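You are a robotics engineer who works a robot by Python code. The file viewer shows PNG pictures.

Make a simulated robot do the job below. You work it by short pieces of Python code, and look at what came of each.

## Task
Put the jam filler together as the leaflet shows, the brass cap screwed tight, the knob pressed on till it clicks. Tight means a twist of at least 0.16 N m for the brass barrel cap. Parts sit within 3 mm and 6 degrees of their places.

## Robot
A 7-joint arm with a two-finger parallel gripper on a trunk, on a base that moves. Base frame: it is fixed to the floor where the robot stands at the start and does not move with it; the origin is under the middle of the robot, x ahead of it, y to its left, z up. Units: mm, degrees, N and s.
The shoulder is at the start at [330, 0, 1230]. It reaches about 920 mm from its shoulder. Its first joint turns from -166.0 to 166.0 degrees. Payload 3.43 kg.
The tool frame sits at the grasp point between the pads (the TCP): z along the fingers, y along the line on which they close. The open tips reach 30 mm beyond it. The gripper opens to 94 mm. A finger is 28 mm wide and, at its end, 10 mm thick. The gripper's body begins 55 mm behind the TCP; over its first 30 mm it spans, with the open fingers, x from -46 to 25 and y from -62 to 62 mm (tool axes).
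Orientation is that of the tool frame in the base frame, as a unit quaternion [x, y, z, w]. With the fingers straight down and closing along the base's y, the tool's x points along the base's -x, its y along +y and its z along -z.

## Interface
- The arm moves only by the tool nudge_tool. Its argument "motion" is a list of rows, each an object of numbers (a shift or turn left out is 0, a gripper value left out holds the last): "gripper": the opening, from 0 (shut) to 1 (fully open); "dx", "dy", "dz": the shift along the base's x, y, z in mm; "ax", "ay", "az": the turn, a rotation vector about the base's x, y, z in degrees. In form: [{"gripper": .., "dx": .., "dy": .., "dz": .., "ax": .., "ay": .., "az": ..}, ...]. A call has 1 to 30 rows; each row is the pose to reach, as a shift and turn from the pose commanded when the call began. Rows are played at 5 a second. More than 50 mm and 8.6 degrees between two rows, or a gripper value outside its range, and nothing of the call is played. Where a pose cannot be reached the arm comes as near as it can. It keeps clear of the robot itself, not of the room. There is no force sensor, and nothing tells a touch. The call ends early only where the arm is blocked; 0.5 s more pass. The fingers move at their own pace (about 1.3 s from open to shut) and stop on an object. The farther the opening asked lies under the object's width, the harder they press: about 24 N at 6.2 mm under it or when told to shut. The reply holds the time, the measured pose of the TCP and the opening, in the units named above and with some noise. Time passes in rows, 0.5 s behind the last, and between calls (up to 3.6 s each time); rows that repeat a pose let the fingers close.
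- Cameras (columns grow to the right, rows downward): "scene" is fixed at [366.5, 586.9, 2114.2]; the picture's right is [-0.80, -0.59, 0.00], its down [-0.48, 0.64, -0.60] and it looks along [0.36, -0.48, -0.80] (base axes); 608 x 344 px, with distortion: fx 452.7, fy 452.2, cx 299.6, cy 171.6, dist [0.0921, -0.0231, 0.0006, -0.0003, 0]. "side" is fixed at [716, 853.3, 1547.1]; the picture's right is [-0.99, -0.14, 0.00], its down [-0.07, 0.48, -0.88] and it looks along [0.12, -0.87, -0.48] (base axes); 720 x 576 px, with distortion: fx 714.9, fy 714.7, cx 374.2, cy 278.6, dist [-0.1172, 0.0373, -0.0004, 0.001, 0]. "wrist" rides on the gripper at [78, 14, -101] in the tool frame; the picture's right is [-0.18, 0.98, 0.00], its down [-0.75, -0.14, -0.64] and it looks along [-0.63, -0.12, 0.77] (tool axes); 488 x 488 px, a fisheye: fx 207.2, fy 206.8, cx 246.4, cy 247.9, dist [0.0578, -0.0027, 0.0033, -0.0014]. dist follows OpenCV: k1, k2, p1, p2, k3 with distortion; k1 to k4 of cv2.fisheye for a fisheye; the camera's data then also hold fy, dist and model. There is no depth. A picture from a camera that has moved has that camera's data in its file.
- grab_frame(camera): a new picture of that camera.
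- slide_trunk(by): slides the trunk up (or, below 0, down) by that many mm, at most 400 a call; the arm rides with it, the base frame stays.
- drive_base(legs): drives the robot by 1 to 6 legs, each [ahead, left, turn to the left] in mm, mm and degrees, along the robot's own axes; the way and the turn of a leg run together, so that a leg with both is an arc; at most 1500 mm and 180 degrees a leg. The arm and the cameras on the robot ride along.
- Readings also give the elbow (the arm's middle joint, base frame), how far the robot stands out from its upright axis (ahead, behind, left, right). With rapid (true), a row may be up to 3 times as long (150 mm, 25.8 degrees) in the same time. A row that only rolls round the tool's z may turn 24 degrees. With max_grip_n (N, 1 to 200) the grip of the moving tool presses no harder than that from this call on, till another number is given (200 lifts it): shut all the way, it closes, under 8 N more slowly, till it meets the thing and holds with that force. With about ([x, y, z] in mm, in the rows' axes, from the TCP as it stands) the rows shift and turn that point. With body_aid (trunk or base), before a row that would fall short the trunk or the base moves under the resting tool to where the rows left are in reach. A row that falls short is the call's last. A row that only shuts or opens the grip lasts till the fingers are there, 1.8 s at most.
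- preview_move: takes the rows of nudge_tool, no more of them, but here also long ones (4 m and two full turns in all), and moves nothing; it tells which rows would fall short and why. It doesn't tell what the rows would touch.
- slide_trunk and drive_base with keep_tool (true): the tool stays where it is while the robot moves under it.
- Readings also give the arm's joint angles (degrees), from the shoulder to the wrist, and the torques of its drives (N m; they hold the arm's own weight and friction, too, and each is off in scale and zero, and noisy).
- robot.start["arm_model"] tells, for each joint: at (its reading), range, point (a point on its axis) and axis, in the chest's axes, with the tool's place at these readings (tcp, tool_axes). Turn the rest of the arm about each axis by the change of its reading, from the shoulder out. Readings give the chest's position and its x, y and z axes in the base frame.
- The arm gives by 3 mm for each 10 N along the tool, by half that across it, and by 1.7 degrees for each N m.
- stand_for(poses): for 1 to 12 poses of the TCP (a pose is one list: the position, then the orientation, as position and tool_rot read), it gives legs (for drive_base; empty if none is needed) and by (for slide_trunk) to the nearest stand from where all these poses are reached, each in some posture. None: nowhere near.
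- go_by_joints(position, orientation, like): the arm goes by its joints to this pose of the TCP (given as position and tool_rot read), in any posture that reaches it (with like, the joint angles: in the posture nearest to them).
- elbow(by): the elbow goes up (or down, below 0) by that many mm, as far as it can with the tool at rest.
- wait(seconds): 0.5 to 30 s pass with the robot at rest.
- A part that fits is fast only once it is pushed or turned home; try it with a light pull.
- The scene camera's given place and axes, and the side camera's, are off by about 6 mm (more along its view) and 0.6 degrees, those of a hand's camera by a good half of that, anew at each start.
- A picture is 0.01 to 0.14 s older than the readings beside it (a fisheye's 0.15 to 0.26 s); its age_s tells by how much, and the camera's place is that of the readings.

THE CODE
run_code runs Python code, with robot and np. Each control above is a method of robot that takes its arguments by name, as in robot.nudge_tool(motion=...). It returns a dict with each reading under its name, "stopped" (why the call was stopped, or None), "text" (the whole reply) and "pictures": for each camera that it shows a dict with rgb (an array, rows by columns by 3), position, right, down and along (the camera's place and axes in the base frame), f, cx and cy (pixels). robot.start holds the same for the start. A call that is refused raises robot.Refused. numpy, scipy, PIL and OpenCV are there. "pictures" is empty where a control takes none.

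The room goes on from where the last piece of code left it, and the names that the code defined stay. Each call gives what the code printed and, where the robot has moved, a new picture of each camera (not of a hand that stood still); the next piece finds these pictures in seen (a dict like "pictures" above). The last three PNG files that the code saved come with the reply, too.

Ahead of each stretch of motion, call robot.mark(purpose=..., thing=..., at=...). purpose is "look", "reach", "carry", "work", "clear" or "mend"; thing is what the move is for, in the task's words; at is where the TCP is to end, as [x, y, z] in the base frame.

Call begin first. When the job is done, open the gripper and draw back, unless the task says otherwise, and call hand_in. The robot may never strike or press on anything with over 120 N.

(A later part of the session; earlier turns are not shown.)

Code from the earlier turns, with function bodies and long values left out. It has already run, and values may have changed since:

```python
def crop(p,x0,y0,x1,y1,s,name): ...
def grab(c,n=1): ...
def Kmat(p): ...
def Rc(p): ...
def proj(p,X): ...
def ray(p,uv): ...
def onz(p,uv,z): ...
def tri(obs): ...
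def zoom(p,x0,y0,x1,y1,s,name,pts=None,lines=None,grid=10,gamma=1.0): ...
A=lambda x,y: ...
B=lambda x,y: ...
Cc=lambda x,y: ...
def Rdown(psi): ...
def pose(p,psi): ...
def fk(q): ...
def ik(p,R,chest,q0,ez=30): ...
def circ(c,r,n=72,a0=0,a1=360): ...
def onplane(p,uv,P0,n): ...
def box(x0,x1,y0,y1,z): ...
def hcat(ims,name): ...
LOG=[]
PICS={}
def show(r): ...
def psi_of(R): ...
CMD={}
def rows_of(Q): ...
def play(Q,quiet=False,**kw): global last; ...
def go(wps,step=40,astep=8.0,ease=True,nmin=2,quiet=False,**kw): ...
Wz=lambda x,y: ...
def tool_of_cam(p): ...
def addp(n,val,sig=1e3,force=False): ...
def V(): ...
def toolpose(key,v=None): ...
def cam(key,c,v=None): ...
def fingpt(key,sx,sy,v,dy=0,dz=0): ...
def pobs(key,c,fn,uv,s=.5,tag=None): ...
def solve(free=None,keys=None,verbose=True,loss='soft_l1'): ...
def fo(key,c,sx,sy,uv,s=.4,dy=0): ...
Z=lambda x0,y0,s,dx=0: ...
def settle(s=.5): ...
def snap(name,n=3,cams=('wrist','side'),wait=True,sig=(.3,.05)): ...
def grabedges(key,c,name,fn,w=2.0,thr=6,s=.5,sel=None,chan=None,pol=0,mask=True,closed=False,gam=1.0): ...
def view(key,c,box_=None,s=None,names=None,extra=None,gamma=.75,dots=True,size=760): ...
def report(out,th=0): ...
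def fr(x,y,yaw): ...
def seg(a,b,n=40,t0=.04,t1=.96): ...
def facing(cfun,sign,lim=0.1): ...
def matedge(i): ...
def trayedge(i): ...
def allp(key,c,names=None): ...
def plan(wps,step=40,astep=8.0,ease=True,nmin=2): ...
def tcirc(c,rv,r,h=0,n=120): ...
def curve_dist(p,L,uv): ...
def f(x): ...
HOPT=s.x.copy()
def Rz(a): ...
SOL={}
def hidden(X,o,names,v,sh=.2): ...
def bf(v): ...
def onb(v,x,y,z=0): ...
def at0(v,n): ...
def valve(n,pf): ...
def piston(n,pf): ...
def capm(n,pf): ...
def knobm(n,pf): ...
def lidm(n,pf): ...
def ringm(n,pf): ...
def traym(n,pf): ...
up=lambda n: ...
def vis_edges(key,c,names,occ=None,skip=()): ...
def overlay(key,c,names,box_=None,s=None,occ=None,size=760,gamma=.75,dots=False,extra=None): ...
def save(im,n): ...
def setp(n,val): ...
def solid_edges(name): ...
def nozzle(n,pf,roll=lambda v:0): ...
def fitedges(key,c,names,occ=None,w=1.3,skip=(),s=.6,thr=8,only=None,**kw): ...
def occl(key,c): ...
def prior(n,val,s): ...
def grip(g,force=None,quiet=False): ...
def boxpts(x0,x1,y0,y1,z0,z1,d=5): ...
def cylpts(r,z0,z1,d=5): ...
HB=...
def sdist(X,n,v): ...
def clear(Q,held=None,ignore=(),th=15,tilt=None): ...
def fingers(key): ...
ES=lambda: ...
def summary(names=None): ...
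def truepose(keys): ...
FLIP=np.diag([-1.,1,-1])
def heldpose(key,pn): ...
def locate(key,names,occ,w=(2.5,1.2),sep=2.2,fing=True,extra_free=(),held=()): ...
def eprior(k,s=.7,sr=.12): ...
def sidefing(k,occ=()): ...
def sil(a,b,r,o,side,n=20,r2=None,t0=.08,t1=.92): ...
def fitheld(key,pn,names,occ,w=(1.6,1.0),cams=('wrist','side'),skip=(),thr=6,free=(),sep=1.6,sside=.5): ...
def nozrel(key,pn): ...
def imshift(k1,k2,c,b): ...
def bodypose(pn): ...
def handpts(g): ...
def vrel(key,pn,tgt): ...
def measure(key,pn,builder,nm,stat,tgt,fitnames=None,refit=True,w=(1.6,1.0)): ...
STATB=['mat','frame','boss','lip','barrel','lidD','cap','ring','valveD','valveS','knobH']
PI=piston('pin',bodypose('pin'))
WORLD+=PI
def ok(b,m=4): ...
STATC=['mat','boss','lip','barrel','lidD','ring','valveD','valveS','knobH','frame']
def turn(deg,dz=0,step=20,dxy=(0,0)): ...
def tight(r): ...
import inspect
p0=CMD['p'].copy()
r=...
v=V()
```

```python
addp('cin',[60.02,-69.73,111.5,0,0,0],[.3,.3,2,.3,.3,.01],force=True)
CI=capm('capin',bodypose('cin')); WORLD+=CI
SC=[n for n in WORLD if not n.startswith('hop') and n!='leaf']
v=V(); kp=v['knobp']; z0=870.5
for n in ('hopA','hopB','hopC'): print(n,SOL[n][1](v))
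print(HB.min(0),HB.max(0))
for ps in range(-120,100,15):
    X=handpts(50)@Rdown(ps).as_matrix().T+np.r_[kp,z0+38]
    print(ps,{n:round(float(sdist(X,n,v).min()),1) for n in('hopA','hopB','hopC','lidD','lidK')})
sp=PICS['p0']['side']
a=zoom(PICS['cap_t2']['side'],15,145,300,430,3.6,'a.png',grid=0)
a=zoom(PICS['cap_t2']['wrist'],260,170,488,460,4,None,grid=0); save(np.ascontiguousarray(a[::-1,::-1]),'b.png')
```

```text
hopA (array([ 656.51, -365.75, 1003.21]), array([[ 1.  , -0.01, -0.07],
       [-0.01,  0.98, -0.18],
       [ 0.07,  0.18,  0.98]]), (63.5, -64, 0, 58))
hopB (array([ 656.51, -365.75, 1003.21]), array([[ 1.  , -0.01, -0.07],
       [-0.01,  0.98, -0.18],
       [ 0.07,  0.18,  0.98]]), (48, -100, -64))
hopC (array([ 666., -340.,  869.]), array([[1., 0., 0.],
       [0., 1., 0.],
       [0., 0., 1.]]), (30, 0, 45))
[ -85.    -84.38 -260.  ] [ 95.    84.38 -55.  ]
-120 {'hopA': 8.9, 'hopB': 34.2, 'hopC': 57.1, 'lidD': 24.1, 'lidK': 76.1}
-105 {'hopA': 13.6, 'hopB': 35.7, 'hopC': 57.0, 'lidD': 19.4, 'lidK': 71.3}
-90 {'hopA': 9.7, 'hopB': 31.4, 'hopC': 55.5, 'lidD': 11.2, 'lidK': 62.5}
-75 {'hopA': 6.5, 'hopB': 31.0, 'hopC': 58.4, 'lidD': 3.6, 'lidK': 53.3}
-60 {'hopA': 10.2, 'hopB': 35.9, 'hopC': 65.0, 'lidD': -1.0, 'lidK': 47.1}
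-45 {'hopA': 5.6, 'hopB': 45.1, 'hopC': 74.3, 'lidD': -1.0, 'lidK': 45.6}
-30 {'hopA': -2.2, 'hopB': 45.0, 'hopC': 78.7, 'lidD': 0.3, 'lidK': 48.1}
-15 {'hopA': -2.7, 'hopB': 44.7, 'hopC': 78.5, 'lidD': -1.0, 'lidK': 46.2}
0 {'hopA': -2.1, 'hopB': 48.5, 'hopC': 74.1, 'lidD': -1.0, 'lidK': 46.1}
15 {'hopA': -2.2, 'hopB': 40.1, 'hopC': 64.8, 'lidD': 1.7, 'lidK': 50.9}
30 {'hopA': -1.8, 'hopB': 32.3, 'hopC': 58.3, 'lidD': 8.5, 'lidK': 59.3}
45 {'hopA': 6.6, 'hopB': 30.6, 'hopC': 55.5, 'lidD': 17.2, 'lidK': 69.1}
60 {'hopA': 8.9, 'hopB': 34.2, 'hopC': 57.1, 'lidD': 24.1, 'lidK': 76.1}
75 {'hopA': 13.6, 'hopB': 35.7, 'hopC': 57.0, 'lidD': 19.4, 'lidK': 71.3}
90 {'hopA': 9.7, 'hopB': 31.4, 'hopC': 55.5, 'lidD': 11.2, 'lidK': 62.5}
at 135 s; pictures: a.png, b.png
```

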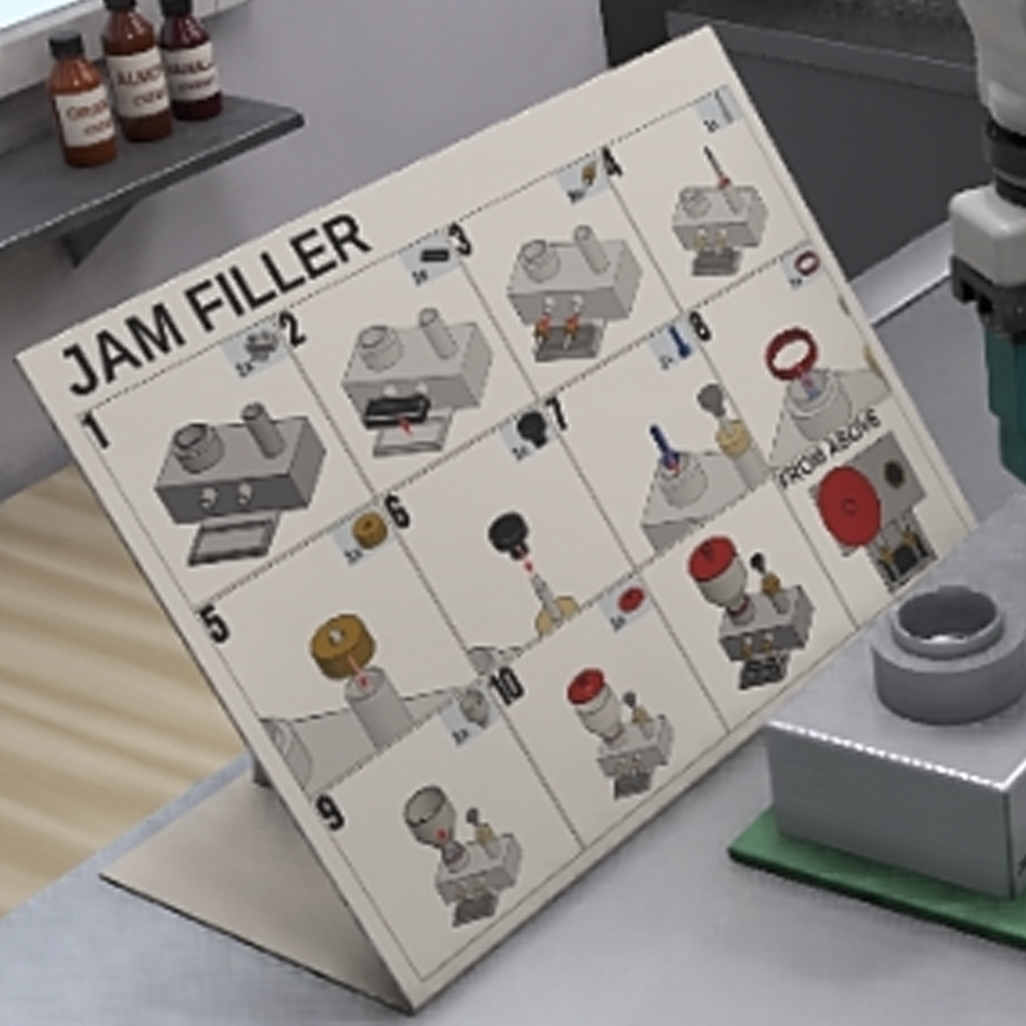

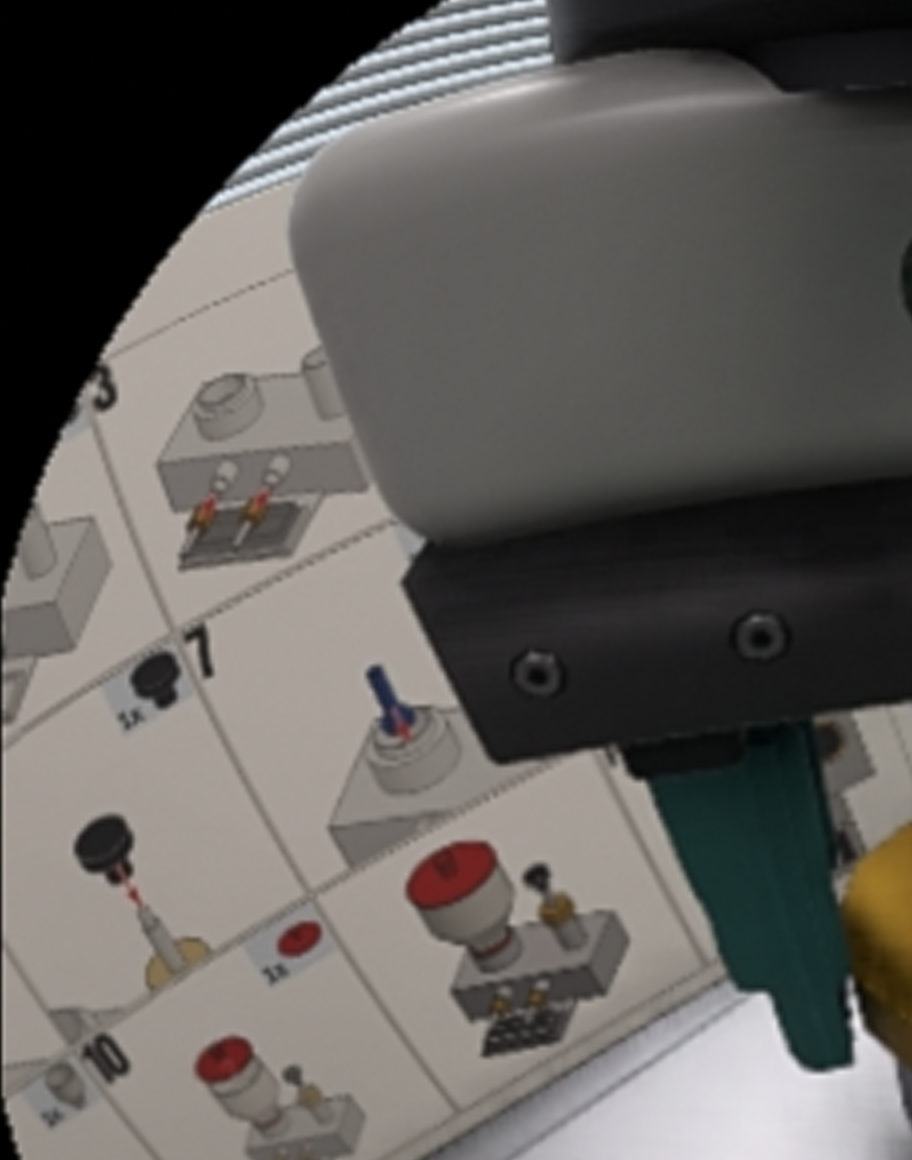

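```python
print(np.unique(HB[:,2]))
for z in np.unique(HB[:,2])[::-3]:
    s=HB[HB[:,2]==z]; print(z,s[:,:2].min(0),s[:,:2].max(0))
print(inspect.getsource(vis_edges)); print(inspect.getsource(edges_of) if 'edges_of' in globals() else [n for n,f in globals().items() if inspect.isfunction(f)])
for k in PICS:
    if 'wrist' in PICS[k]:
        p=cam(k,'wrist'); q=proj(p,np.array([[656.5,-365.8,1003.],[666,-340,885]])); print(k,q.round(0).tolist(),np.round(p['position']),round(float(PICS[k].get('cmd',{}).get('psi',0))))
```

```text
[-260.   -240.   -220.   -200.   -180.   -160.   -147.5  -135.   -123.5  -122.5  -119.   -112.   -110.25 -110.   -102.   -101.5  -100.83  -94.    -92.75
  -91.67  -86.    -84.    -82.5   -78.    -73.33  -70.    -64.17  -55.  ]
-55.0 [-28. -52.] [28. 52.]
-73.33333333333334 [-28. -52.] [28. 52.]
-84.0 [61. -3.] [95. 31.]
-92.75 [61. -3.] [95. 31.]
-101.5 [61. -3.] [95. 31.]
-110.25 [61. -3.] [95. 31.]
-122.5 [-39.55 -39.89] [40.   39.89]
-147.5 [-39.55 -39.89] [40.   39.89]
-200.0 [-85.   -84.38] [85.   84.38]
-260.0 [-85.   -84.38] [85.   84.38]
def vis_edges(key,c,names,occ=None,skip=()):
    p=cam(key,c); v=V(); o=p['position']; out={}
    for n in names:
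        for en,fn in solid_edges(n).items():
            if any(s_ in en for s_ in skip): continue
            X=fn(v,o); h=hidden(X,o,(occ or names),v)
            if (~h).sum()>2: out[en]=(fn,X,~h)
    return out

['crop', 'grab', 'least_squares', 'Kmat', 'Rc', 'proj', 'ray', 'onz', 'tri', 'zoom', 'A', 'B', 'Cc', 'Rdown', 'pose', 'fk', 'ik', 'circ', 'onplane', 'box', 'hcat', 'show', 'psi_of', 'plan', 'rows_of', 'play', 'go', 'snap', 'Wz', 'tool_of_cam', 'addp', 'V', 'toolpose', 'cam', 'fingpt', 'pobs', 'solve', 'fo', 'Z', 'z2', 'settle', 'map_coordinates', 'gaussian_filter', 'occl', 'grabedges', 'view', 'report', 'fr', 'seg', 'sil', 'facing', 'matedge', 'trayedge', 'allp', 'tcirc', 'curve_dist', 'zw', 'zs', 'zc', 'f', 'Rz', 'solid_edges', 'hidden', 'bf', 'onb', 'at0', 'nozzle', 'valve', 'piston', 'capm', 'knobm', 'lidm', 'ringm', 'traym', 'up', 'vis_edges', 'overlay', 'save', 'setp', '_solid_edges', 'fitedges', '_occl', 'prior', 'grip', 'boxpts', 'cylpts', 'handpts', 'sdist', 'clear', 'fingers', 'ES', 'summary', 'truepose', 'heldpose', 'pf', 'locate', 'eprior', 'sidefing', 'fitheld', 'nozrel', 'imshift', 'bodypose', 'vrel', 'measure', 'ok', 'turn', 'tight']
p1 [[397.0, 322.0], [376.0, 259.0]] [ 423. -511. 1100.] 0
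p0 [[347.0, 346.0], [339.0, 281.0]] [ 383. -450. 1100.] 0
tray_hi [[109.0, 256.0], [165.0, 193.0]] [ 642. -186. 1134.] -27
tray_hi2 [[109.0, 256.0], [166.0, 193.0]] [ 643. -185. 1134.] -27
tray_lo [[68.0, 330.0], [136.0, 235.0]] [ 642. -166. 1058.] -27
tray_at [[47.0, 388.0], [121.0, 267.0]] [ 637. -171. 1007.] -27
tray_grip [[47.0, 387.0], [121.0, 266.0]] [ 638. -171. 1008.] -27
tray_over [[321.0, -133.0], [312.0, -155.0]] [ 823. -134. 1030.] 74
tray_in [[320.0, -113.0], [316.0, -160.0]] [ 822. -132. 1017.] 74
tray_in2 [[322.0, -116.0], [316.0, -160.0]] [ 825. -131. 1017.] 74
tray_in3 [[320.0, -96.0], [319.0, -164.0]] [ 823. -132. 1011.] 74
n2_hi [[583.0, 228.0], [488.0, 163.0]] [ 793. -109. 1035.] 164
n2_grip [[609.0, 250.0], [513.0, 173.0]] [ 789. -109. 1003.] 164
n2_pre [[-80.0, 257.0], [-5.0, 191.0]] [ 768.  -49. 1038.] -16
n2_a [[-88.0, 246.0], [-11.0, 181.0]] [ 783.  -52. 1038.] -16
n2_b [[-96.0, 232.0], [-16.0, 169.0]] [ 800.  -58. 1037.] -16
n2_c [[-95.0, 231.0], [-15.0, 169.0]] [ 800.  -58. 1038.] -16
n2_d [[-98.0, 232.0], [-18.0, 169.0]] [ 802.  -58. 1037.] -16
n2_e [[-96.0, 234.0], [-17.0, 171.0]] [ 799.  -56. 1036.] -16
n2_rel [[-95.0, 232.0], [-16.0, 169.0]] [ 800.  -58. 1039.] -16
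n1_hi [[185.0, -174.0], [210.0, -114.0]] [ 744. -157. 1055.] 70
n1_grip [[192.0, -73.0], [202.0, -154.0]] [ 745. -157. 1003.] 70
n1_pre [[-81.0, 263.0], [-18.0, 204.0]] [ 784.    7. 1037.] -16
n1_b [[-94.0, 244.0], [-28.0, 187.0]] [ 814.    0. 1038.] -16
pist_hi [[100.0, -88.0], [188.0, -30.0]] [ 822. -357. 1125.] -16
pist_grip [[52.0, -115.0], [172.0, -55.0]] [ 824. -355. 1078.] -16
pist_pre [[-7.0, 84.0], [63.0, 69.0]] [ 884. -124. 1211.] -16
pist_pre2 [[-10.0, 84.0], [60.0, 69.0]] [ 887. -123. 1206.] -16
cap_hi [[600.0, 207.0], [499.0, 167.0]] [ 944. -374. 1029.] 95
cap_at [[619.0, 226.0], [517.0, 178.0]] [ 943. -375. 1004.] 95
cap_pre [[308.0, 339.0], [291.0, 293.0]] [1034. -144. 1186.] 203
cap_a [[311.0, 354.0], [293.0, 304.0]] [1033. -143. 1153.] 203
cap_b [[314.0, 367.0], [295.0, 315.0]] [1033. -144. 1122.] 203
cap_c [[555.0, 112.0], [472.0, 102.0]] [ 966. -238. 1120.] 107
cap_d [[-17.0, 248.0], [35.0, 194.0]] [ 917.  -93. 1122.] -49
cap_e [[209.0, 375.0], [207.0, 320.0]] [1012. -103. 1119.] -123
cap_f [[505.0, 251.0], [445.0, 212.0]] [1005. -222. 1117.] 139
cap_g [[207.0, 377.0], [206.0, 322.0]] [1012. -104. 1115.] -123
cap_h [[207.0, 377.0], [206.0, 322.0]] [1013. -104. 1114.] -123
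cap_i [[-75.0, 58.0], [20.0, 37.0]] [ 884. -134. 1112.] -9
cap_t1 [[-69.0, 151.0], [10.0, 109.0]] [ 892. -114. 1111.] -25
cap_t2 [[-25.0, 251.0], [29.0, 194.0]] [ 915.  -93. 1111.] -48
at 135 s; pictures: none, as the robot has not moved
```

```python
a=[overlay('cap_t2','side',['hopA'],[450,200,545,305],7),overlay('p0','side',['hopA'],[450,200,545,305],7)]
hcat(a,'a.png')
a=[overlay('cap_pre','wrist',['hopA'],[260,265,350,375],6),overlay('cap_g','wrist',['hopA'],[160,300,250,410],6),overlay('cap_t2','scene',['hopA'],[370,120,430,185],10) if 'scene' in PICS['cap_t2'] else zoom(seen['scene'],370,120,430,185,10,None)]
hcat(a,'b.png')
a=[zoom(PICS[k]['wrist'],*b,4.5,None) for k,b in(('tray_hi',(50,170,200,330)),('tray_lo',(10,200,170,400)))]
hcat(a,'c.png')
```

```text
at 135 s; pictures: a.png, b.png, c.png
```

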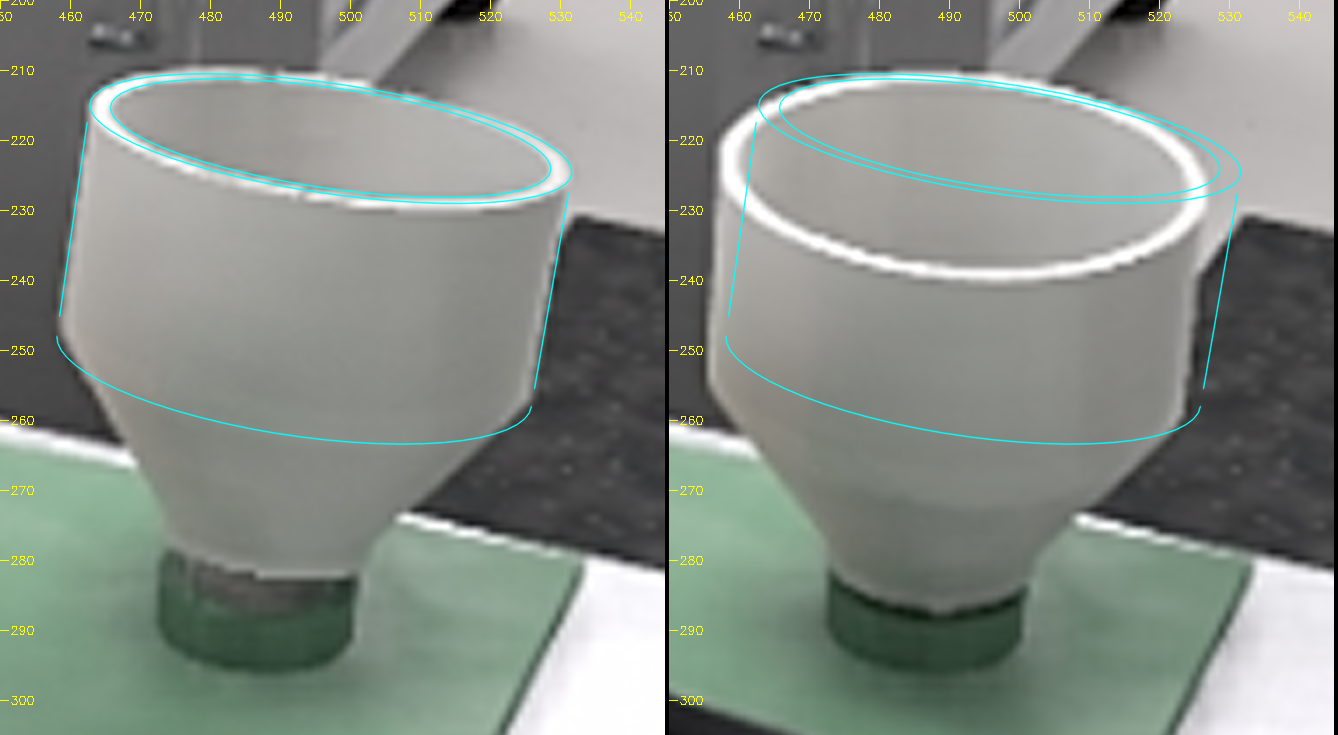

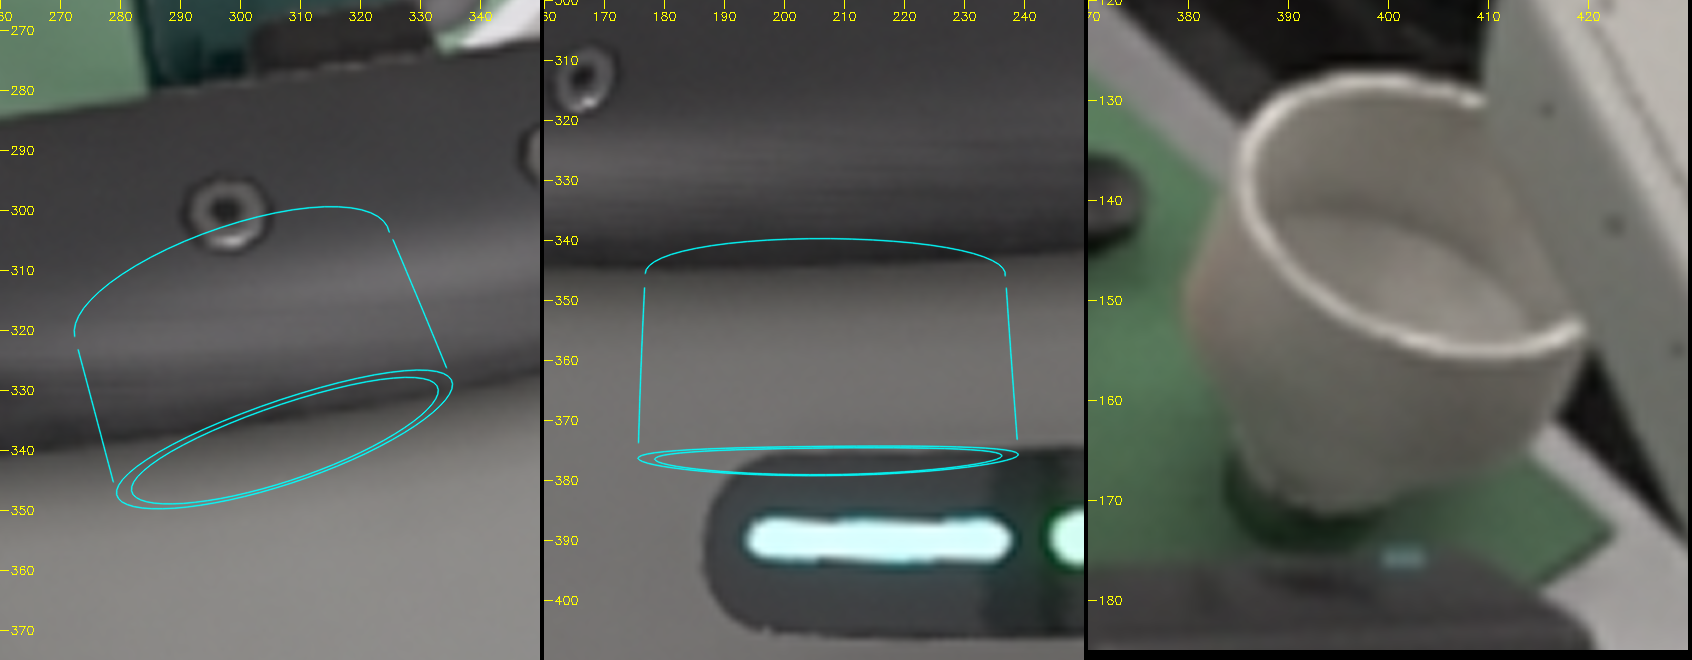

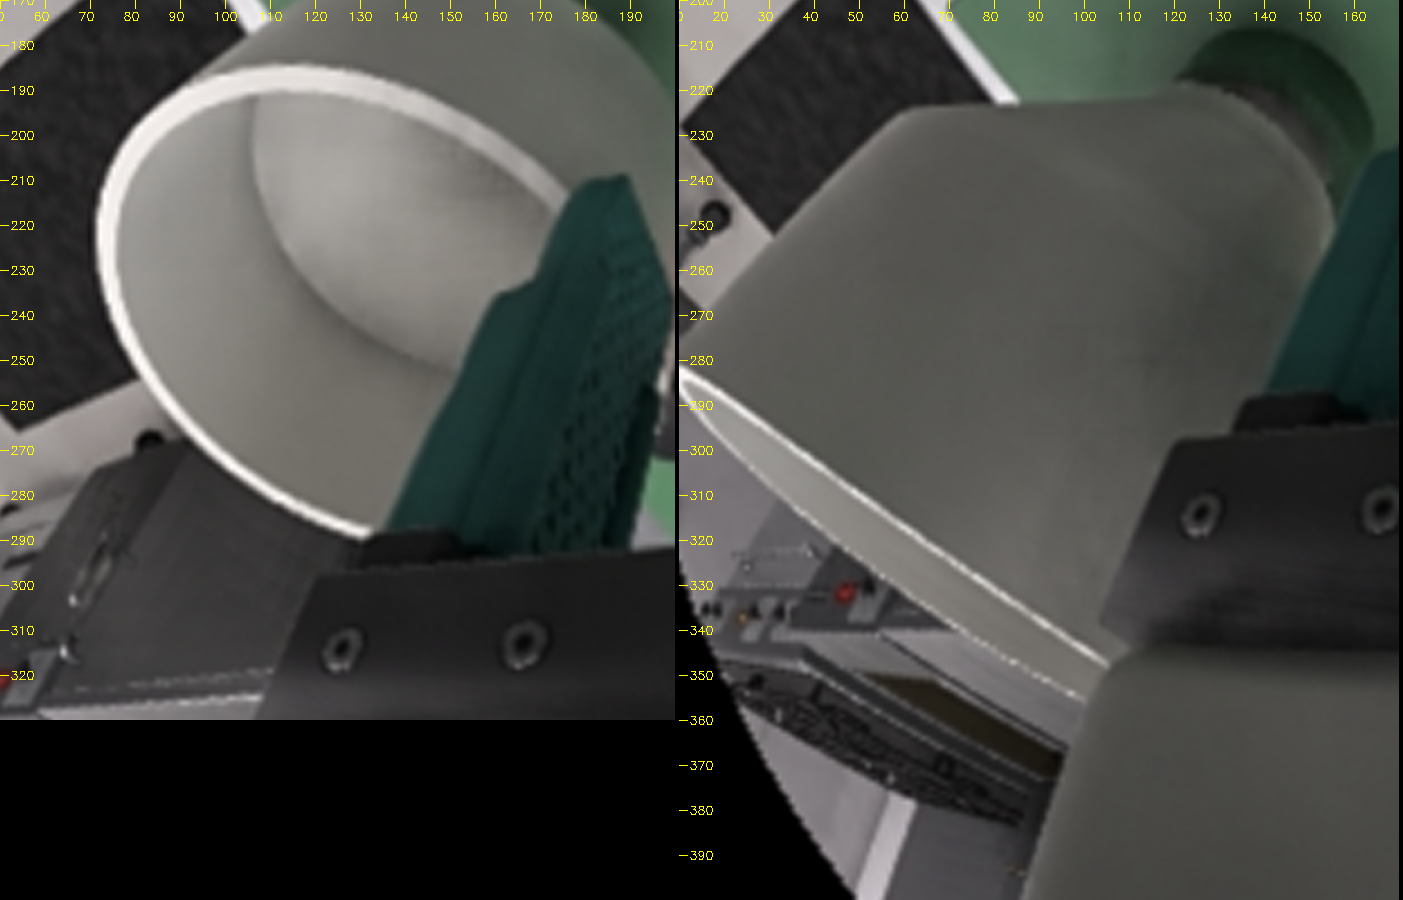

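```python
PREV=True
robot.mark(purpose='clear',thing='brass barrel cap',at=[955.9,-160.5,1085])
r=grip(55,quiet=True); print(r['finger_gap'],r['position'])
Q=plan([([955.9,-160.6,1060],-48,55),([940,-182,1092],-56,55),([850,-305,1050],-88,55),([790,-386,985],-105,55),([784.7,-389.6,945],-105,55)])
b=clear(Q); print(Q.round(1))
```

```text
55.2 [954.5, -162.8, 1011.5]
rows 12 clearance: hand-capin 4.2@0.2, hand-barrel 9.3@0.2, hand-pinT 11.0@2.5, hand-hopA 14.4@12.0
every row is in reach
[[ 955.9 -160.7 1033.1  -48.    55. ]
 [ 953.6 -163.7 1072.4  -49.2   55. ]
 [ 937.7 -185.1 1091.9  -57.    55. ]
 [ 917.8 -212.2 1087.4  -65.    55. ]
 [ 895.7 -242.5 1077.7  -73.    55. ]
 [ 873.4 -273.1 1065.1  -80.5   55. ]
 [ 851.3 -303.3 1050.9  -87.6   55. ]
 [ 829.7 -333.3 1035.6  -94.4   55. ]
 [ 809.1 -362.2 1017.3 -100.7   55. ]
 [ 791.5 -384.7  990.  -104.9   55. ]
 [ 785.6 -389.1  959.  -105.    55. ]
 [ 784.7 -389.6  945.  -105.    55. ]]
at 136 s; pictures: scene, wrist, side
```

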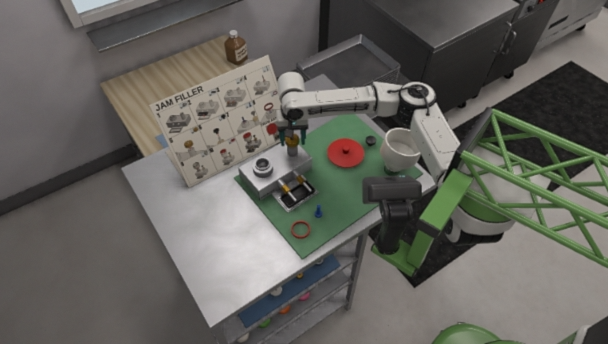

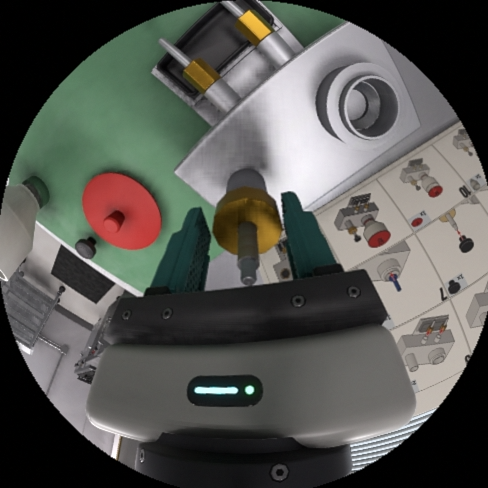

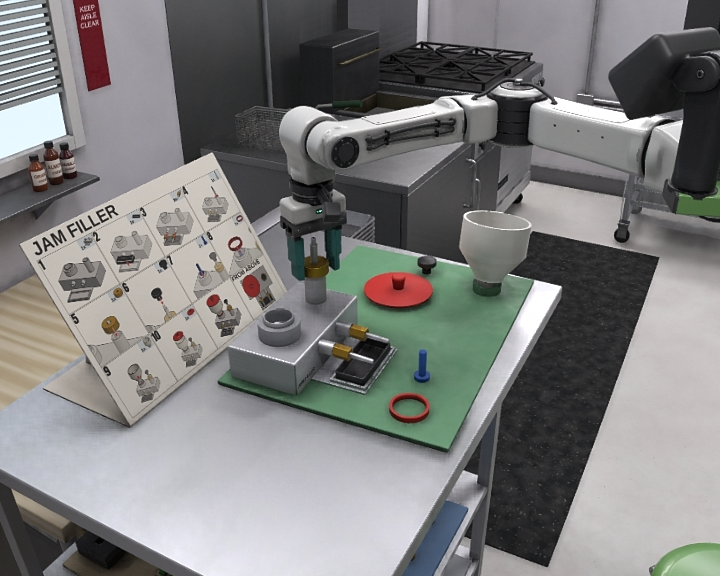

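```python
d=snap('cap_rel',wait=False,sig=(1,.12))
Q=plan([([956.2,-160.0,1068],-48,55),([942,-180,1100],-56,55),([852,-305,1055],-90,55),([793,-386,985],-105,55),([785.5,-389.6,945],-105,55)],step=36)
b=clear(Q); ok(b,3)
robot.mark(purpose='reach',thing='knob',at=[784.7,-389.6,912.5])
r=play(Q)
d=snap('knob_hi',sig=(1,.12)); eprior('knob_hi')
print(STATC)
save(overlay('knob_hi','wrist',['knobS','knobH','lidD','lidK','mat','hopA'],[0,0,488,400],2.2,occ=SC+['hopA']+fingers('knob_hi')),'a.png')
```

```text
tool by cam [ 955.1  -161.82 1011.56] - cmd [-0.6  -0.91  0.46] - reading [0.6  0.98 0.06] rot [-0.   -0.08  0.03] gap 55.2
rows 14 clearance: hand-capin 4.3@0.2, hand-barrel 9.4@0.2
every row is in reach
{'stopped': None, 't': 139.2, 'position': [784.9, -390.4, 945.9], 'tool_rot': [0.794, 0.608, -0.001, -0.001], 'finger_gap': 55.2, 'joint angles': [84.2, 84.6, -97.3, 106.5, 82.7, -84.6, 128.1], 'joint torques': [0.49, 15.85, 10.74, 3.47, -0.98, 0.02, 0.19], 'elbow': [443.3, -424.6, 1186.2]}
cmd [ 785.5 -389.6  945. ] -105.0 err [-0.6 -0.8  0.9] rot err [ 0.02  0.16 -0.11]
tool by cam [ 785.19 -387.53  944.76] - cmd [-0.31  2.07 -0.24] - reading [ 0.69  2.77 -0.64] rot [-0.03  0.03 -0.01] gap 55.2
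['mat', 'boss', 'lip', 'barrel', 'lidD', 'ring', 'valveD', 'valveS', 'knobH', 'frame']
at 140 s; pictures: scene, wrist, side, a.png
```

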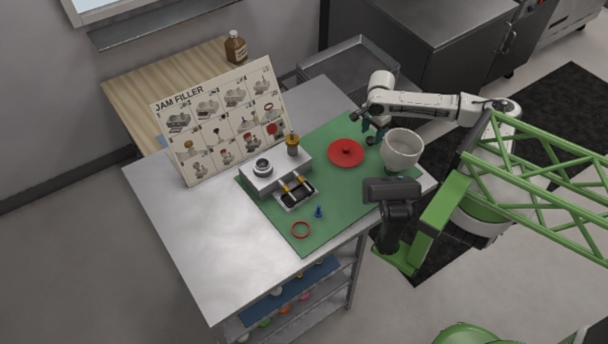

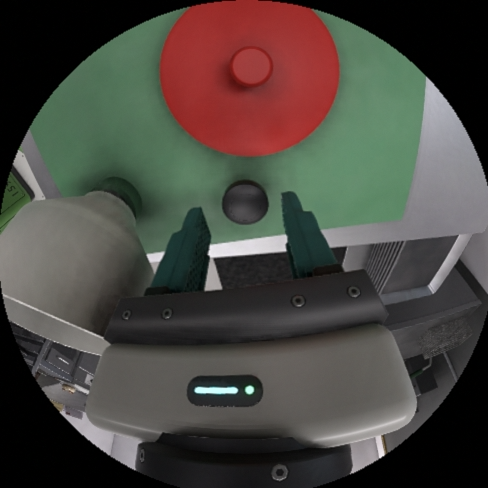

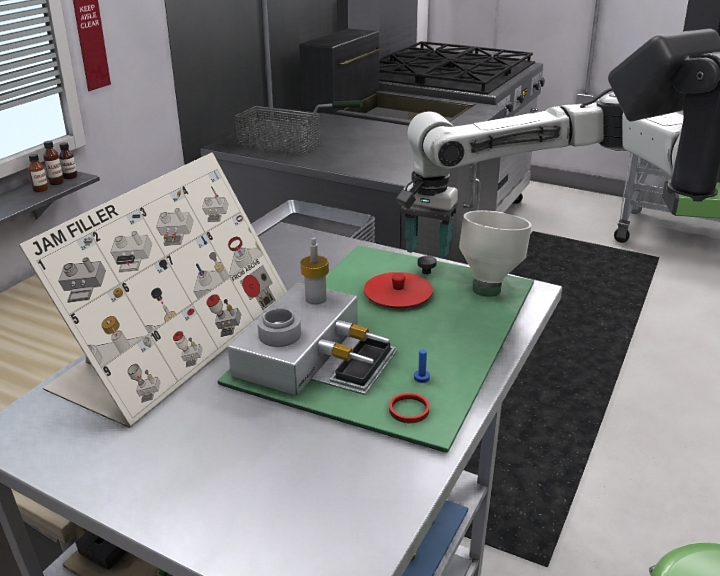

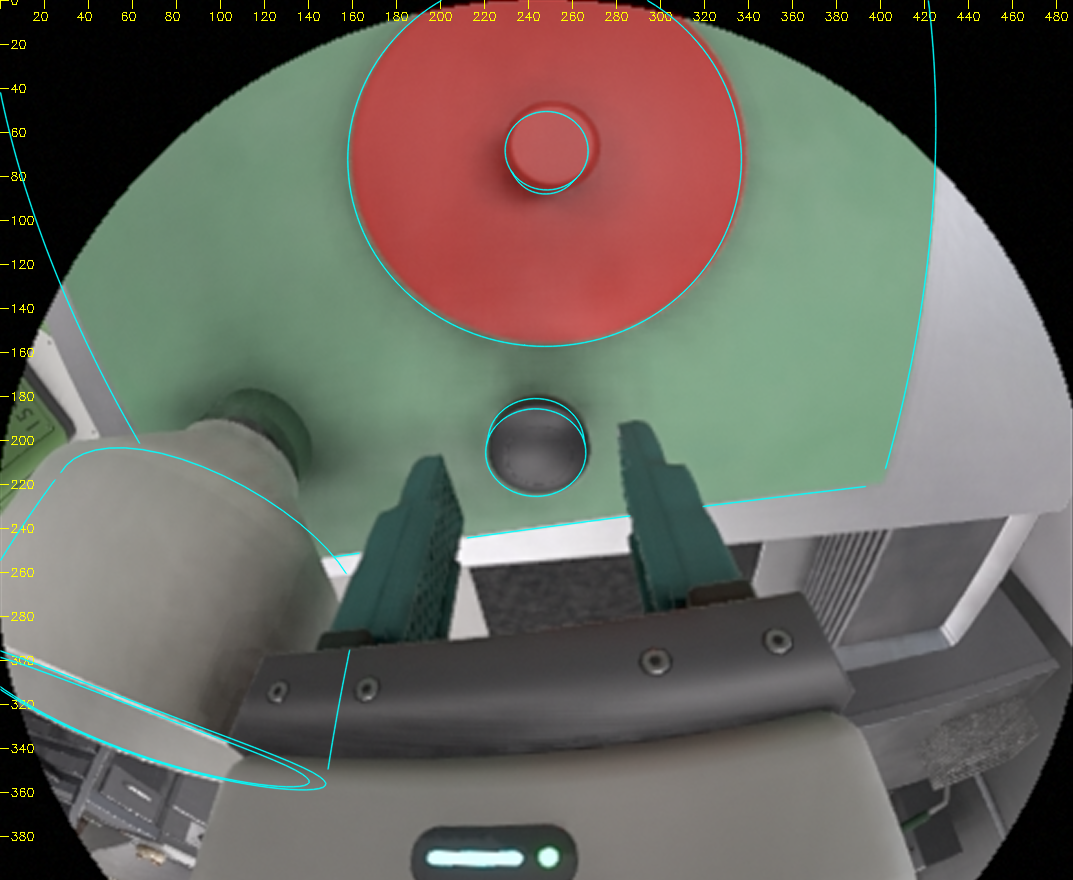

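```python
k='knob_hi'
locate(k,['mat','lidD','knobH'],SC+['hopA','hopB']+fingers(k))
v=V(); t,R=toolpose(k,v); Rh=R@FLIP
print('tool',t,'knob rel (fwd,left,up)',Rh.T@(np.r_[v['knobp'],870.5]-t))
hcat([overlay(k,'wrist',['knobS','knobH'],[215,172,275,232],11,occ=SC,dots=True),zoom(PICS[k]['wrist'],215,172,275,232,11,None,gamma=.6),],'a.png')
hcat([overlay(k,'side',['knobS','knobH'],[408,245,448,282],14,occ=SC),zoom(PICS[k]['side'],408,245,448,282,14,None,gamma=.6),overlay(k,'side',['capin','barrel']+PI,[295,230,335,305],9,occ=SC)],'b.png')
```

```text
knob_hi 247 e [-1.63 -0.6  -0.17  0.02  0.01  0.03] +- [0.12 0.12 0.14 0.07 0.07 0.05]
knob_hi [ 784.03 -388.16  944.59] -reading [-0.47  2.14 -0.81] -cam [-1.16 -0.63 -0.17] -cmd [-1.47  1.44 -0.41] rot-cmd [-0.01  0.04  0.02]
tool [ 783.56 -388.13  944.59] knob rel (fwd,left,up) [  1.09   1.54 -74.09]
at 140 s; pictures: a.png, b.png
```

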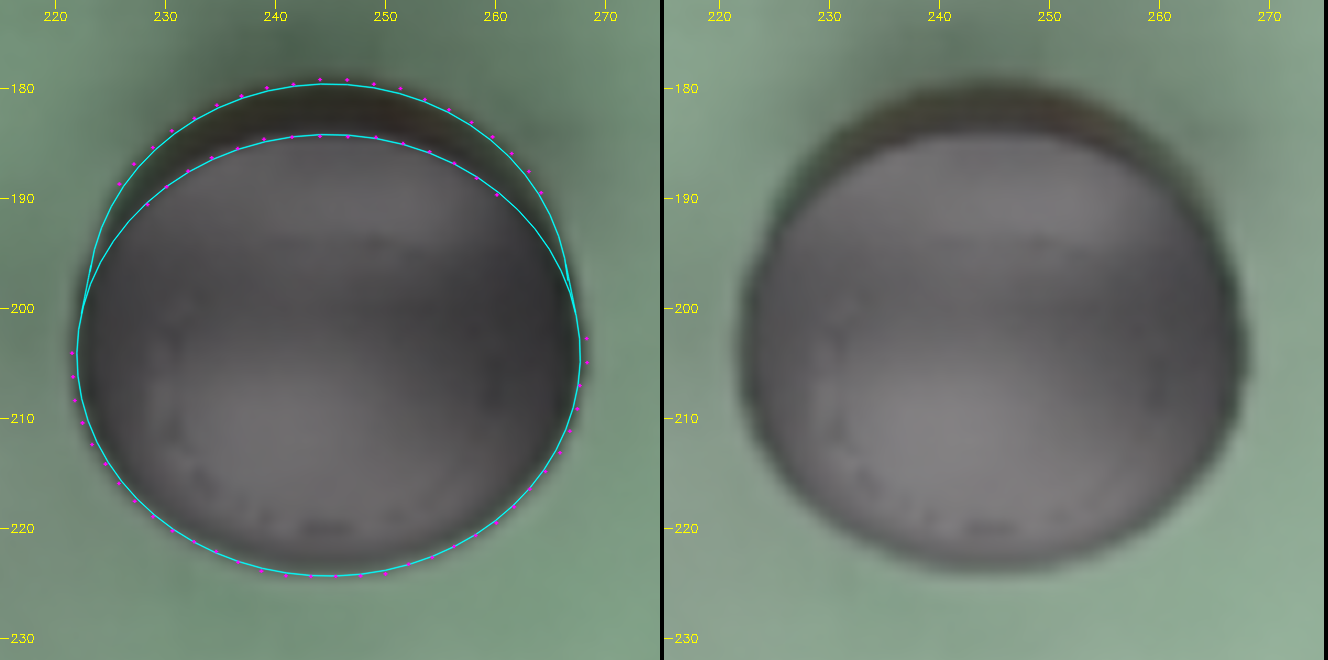

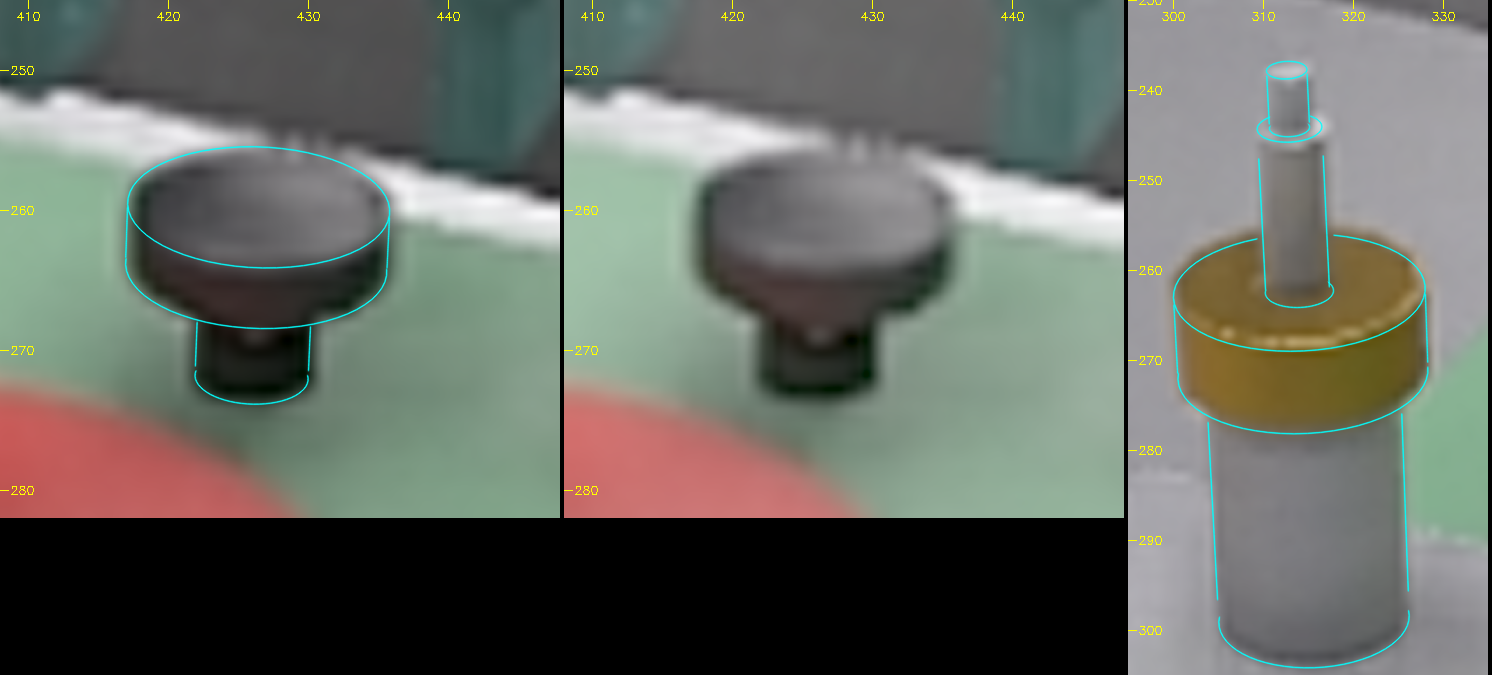

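```python
robot.mark(purpose='reach',thing='knob',at=[785.4,-390.2,913.5])
r=play([[785.4,-390.1,930,-105,46],[785.4,-390.2,918,-105,46],[785.4,-390.2,913.5,-105,46]])
k='knob_at'; d=snap(k,sig=(1,.12)); eprior(k)
locate(k,['mat','lidD','knobH'],SC+['hopA','hopB']+fingers(k))
v=V(); t,R=toolpose(k,v); Rh=R@FLIP
print('tool',t,'knob rel (fwd,left,up)',Rh.T@(np.r_[v['knobp'],870.5]-t))
hcat([overlay(k,'wrist',['knobS','knobH'],[190,170,305,265],7,occ=SC,dots=True)],'a.png')
```

```text
{'stopped': None, 't': 140.6, 'position': [784.4, -390.9, 913.4], 'tool_rot': [0.794, 0.608, -0.001, -0.001], 'finger_gap': 46.3, 'joint angles': [84.1, 81.6, -99.7, 105.1, 79.3, -83.0, 127.5], 'joint torques': [-0.15, 16.17, 10.48, 3.75, -0.99, -0.03, 0.21], 'elbow': [443.7, -418.4, 1167.4]}
cmd [ 785.4 -390.2  913.5] -105.0 err [-1.  -0.7 -0.1] rot err [ 0.02  0.16 -0.11]
tool by cam [ 784.46 -389.74  913.04] - cmd [-0.94  0.46 -0.46] - reading [ 0.06  1.16 -0.56] rot [-0.04 -0.02 -0.02] gap 46.3
knob_at 227 e [-1.39  0.74 -0.   -0.01 -0.09  0.06] +- [0.09 0.09 0.13 0.06 0.06 0.05]
knob_at [ 783.55 -389.04  913.04] -reading [-0.85  1.86 -0.56] -cam [-0.92  0.7  -0.  ] -cmd [-1.85  1.16 -0.46] rot-cmd [-0.06 -0.11  0.05]
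tool [ 783.07 -389.    913.04] knob rel (fwd,left,up) [  0.12   1.65 -42.54]
at 141 s; pictures: scene, wrist, side, a.png
```

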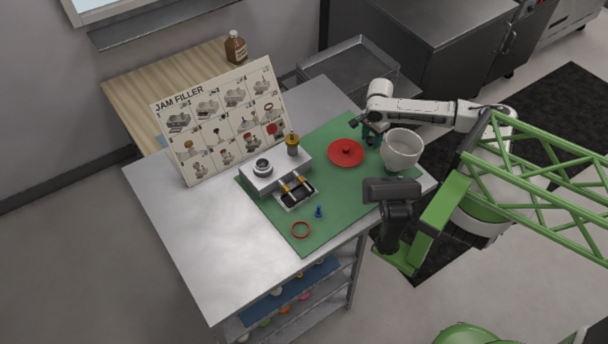

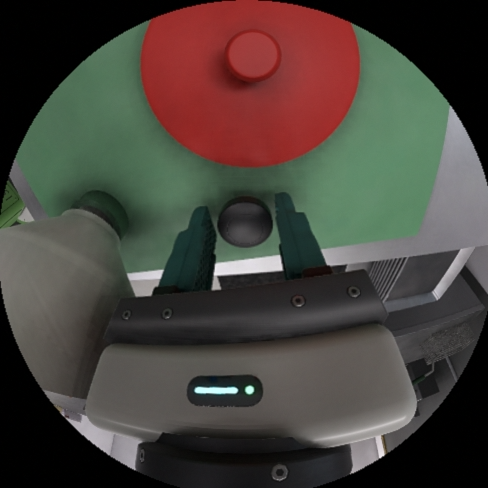

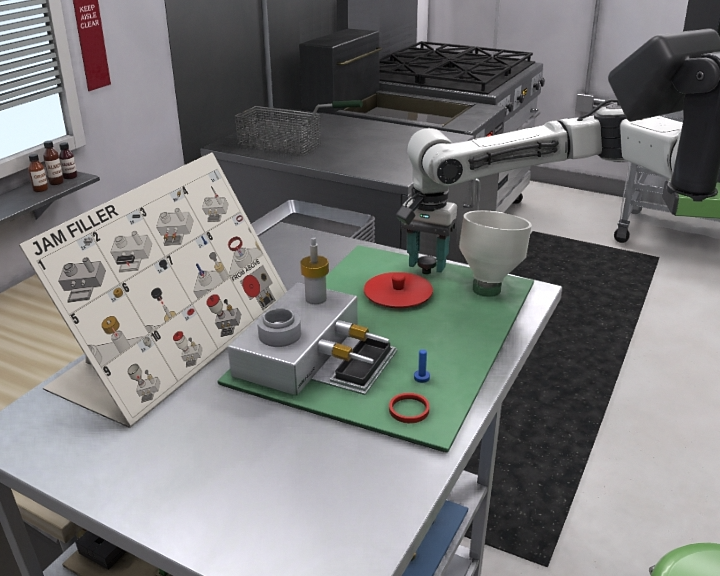

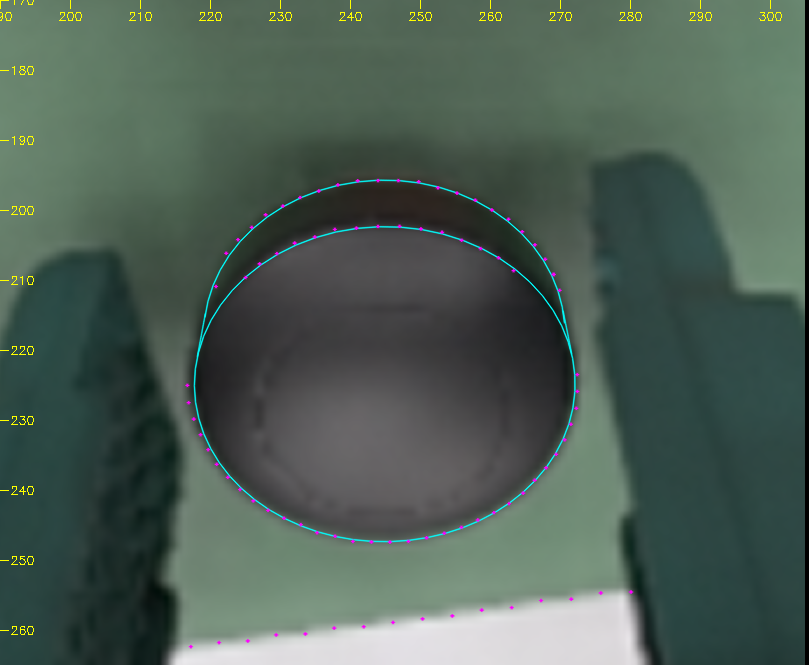

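```python
r=play([[786.7,-390.5,913.5,-105,46],[786.7,-390.5,913.5,-105,0]],max_grip_n=26)
k='knob_grip'; d=snap(k,sig=(1,.12)); eprior(k)
for n in('knobS','knobH'):
    if n in WORLD: WORLD.remove(n)
SC=[n for n in WORLD if not n.startswith('hop') and n!='leaf']
STATC=[n for n in STATC if n!='knobH']
addp('h_knob',[.1,.45,-42.5,0,0,0],[1,.3,.5,1.5,1.5,.01],force=True)
H=knobm('hk',heldpose(k,'h_knob'))
locate(k,['mat','lidD'],SC+['hopA','hopB']+H+fingers(k))
fitheld(k,'h_knob',H,SC+H)
vrel(k,'h_knob',np.r_[V()['knobp'],870.5])
hcat([overlay(k,'wrist',H,[200,180,295,260],7,occ=SC+H+fingers(k),dots=True),overlay(k,'side',H,[405,240,450,282],14,occ=SC+H+fingers(k),dots=True)],'a.png')
```

```text
{'stopped': None, 't': 142.4, 'position': [786.1, -391.1, 913.9], 'tool_rot': [0.794, 0.608, -0.001, -0.001], 'finger_gap': 36.3, 'joint angles': [83.8, 81.6, -99.5, 104.7, 79.4, -83.0, 127.4], 'joint torques': [-0.52, 16.07, 10.42, 3.31, -1.01, -0.02, 0.15], 'elbow': [445.8, -420.0, 1166.4]}
cmd [ 786.7 -390.5  913.5] -105.0 err [-0.6 -0.6  0.4] rot err [ 0.02  0.16 -0.11]
tool by cam [ 786.62 -389.55  913.89] - cmd [-0.08  0.95  0.39] - reading [ 0.52  1.55 -0.01] rot [-0.06  0.03 -0.06] gap 36.3
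knob_grip 162 e [-1.67  0.16 -0.39 -0.01 -0.06  0.05] +- [0.12 0.11 0.13 0.06 0.06 0.06]
knob_grip [ 785.43 -389.41  913.5 ] -reading [-0.67  1.69 -0.4 ] -cam [-1.19  0.13 -0.39] -cmd [-1.27  1.09  0.  ] rot-cmd [-0.07 -0.03 -0.02]
h_knob [ -0.     0.42 -42.58  -0.51  -0.09   0.  ] +- [0.28 0.22 0.24 0.51 0.43 0.01]
bottom - target [0.67 0.05 0.42] tilt (x,y) deg [0.48 0.02]
at 143 s; pictures: scene, wrist, side, a.png
```

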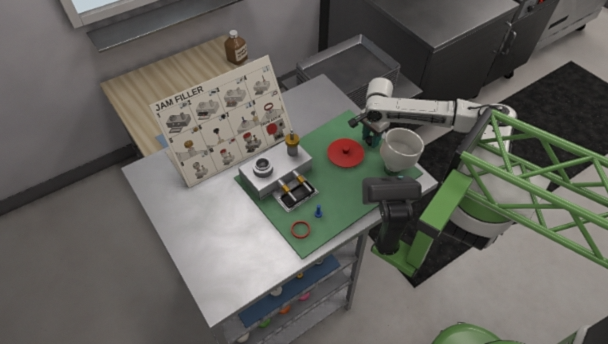

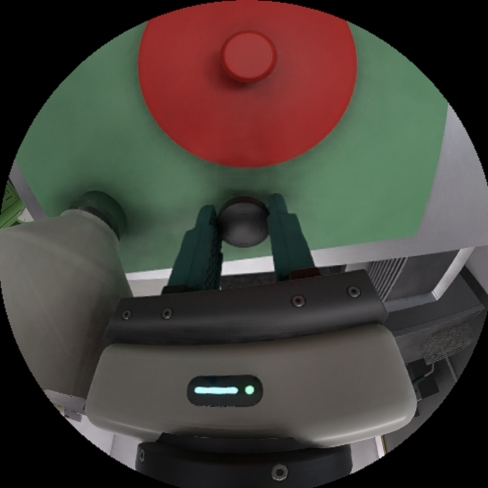

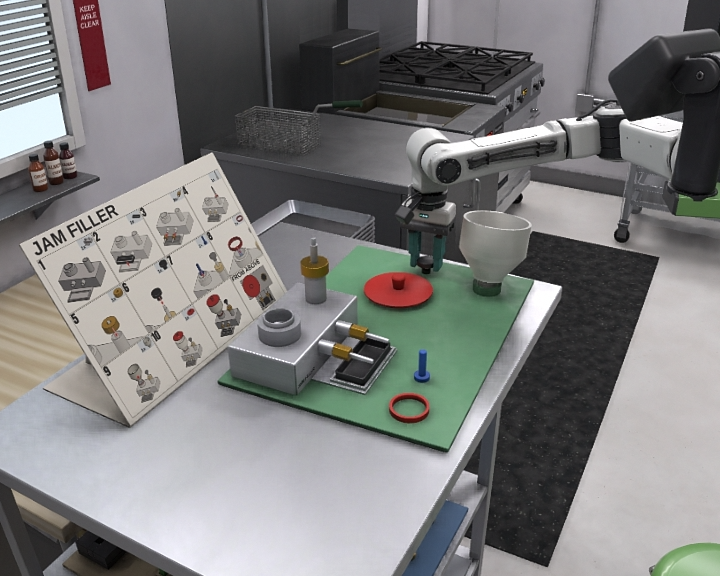

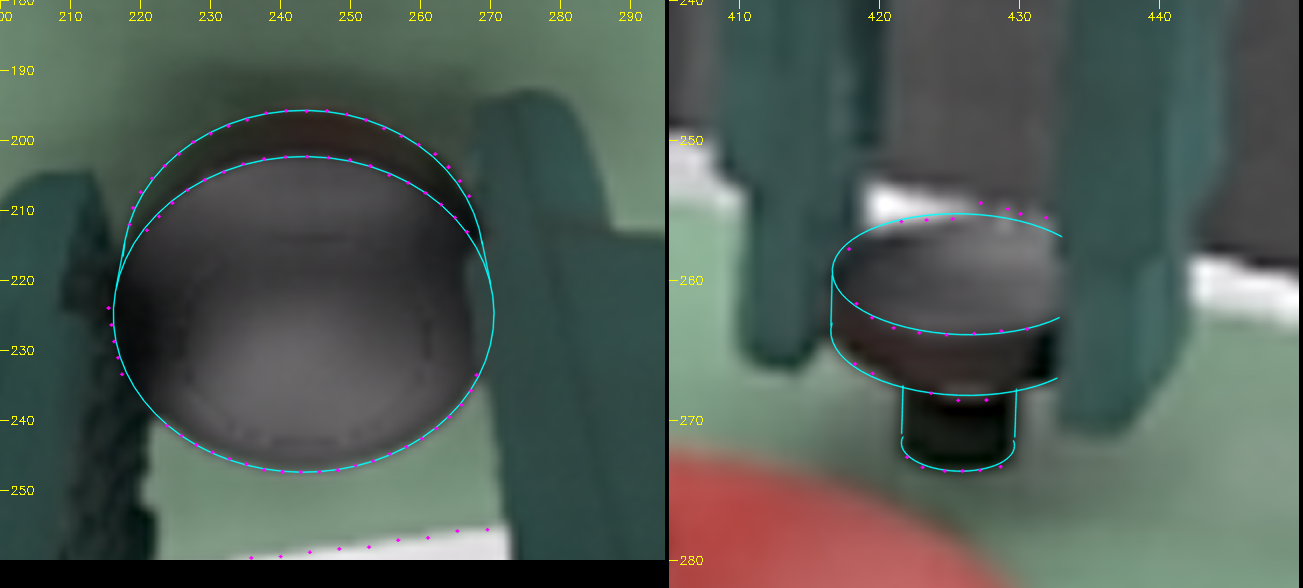

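```python
prior('h_knob',V()['h_knob'],[.3,.2,.3,.5,.4,.01]) if False else None
HP=np.vstack([cylpts(0,0,18.3,15.5,25),cylpts(0,0,8,25,42.6)]) if False else None
v=V(); O,R,d=SOL['pinT'][1](v); tip=O+R[:,2]*d[2]; print(tip,d)
```

```text
[ 956.3  -160.15 1043.66] (np.float64(3.6), np.float64(102.5), np.float64(114.0))
at 143 s; pictures: none, as the robot has not moved
```

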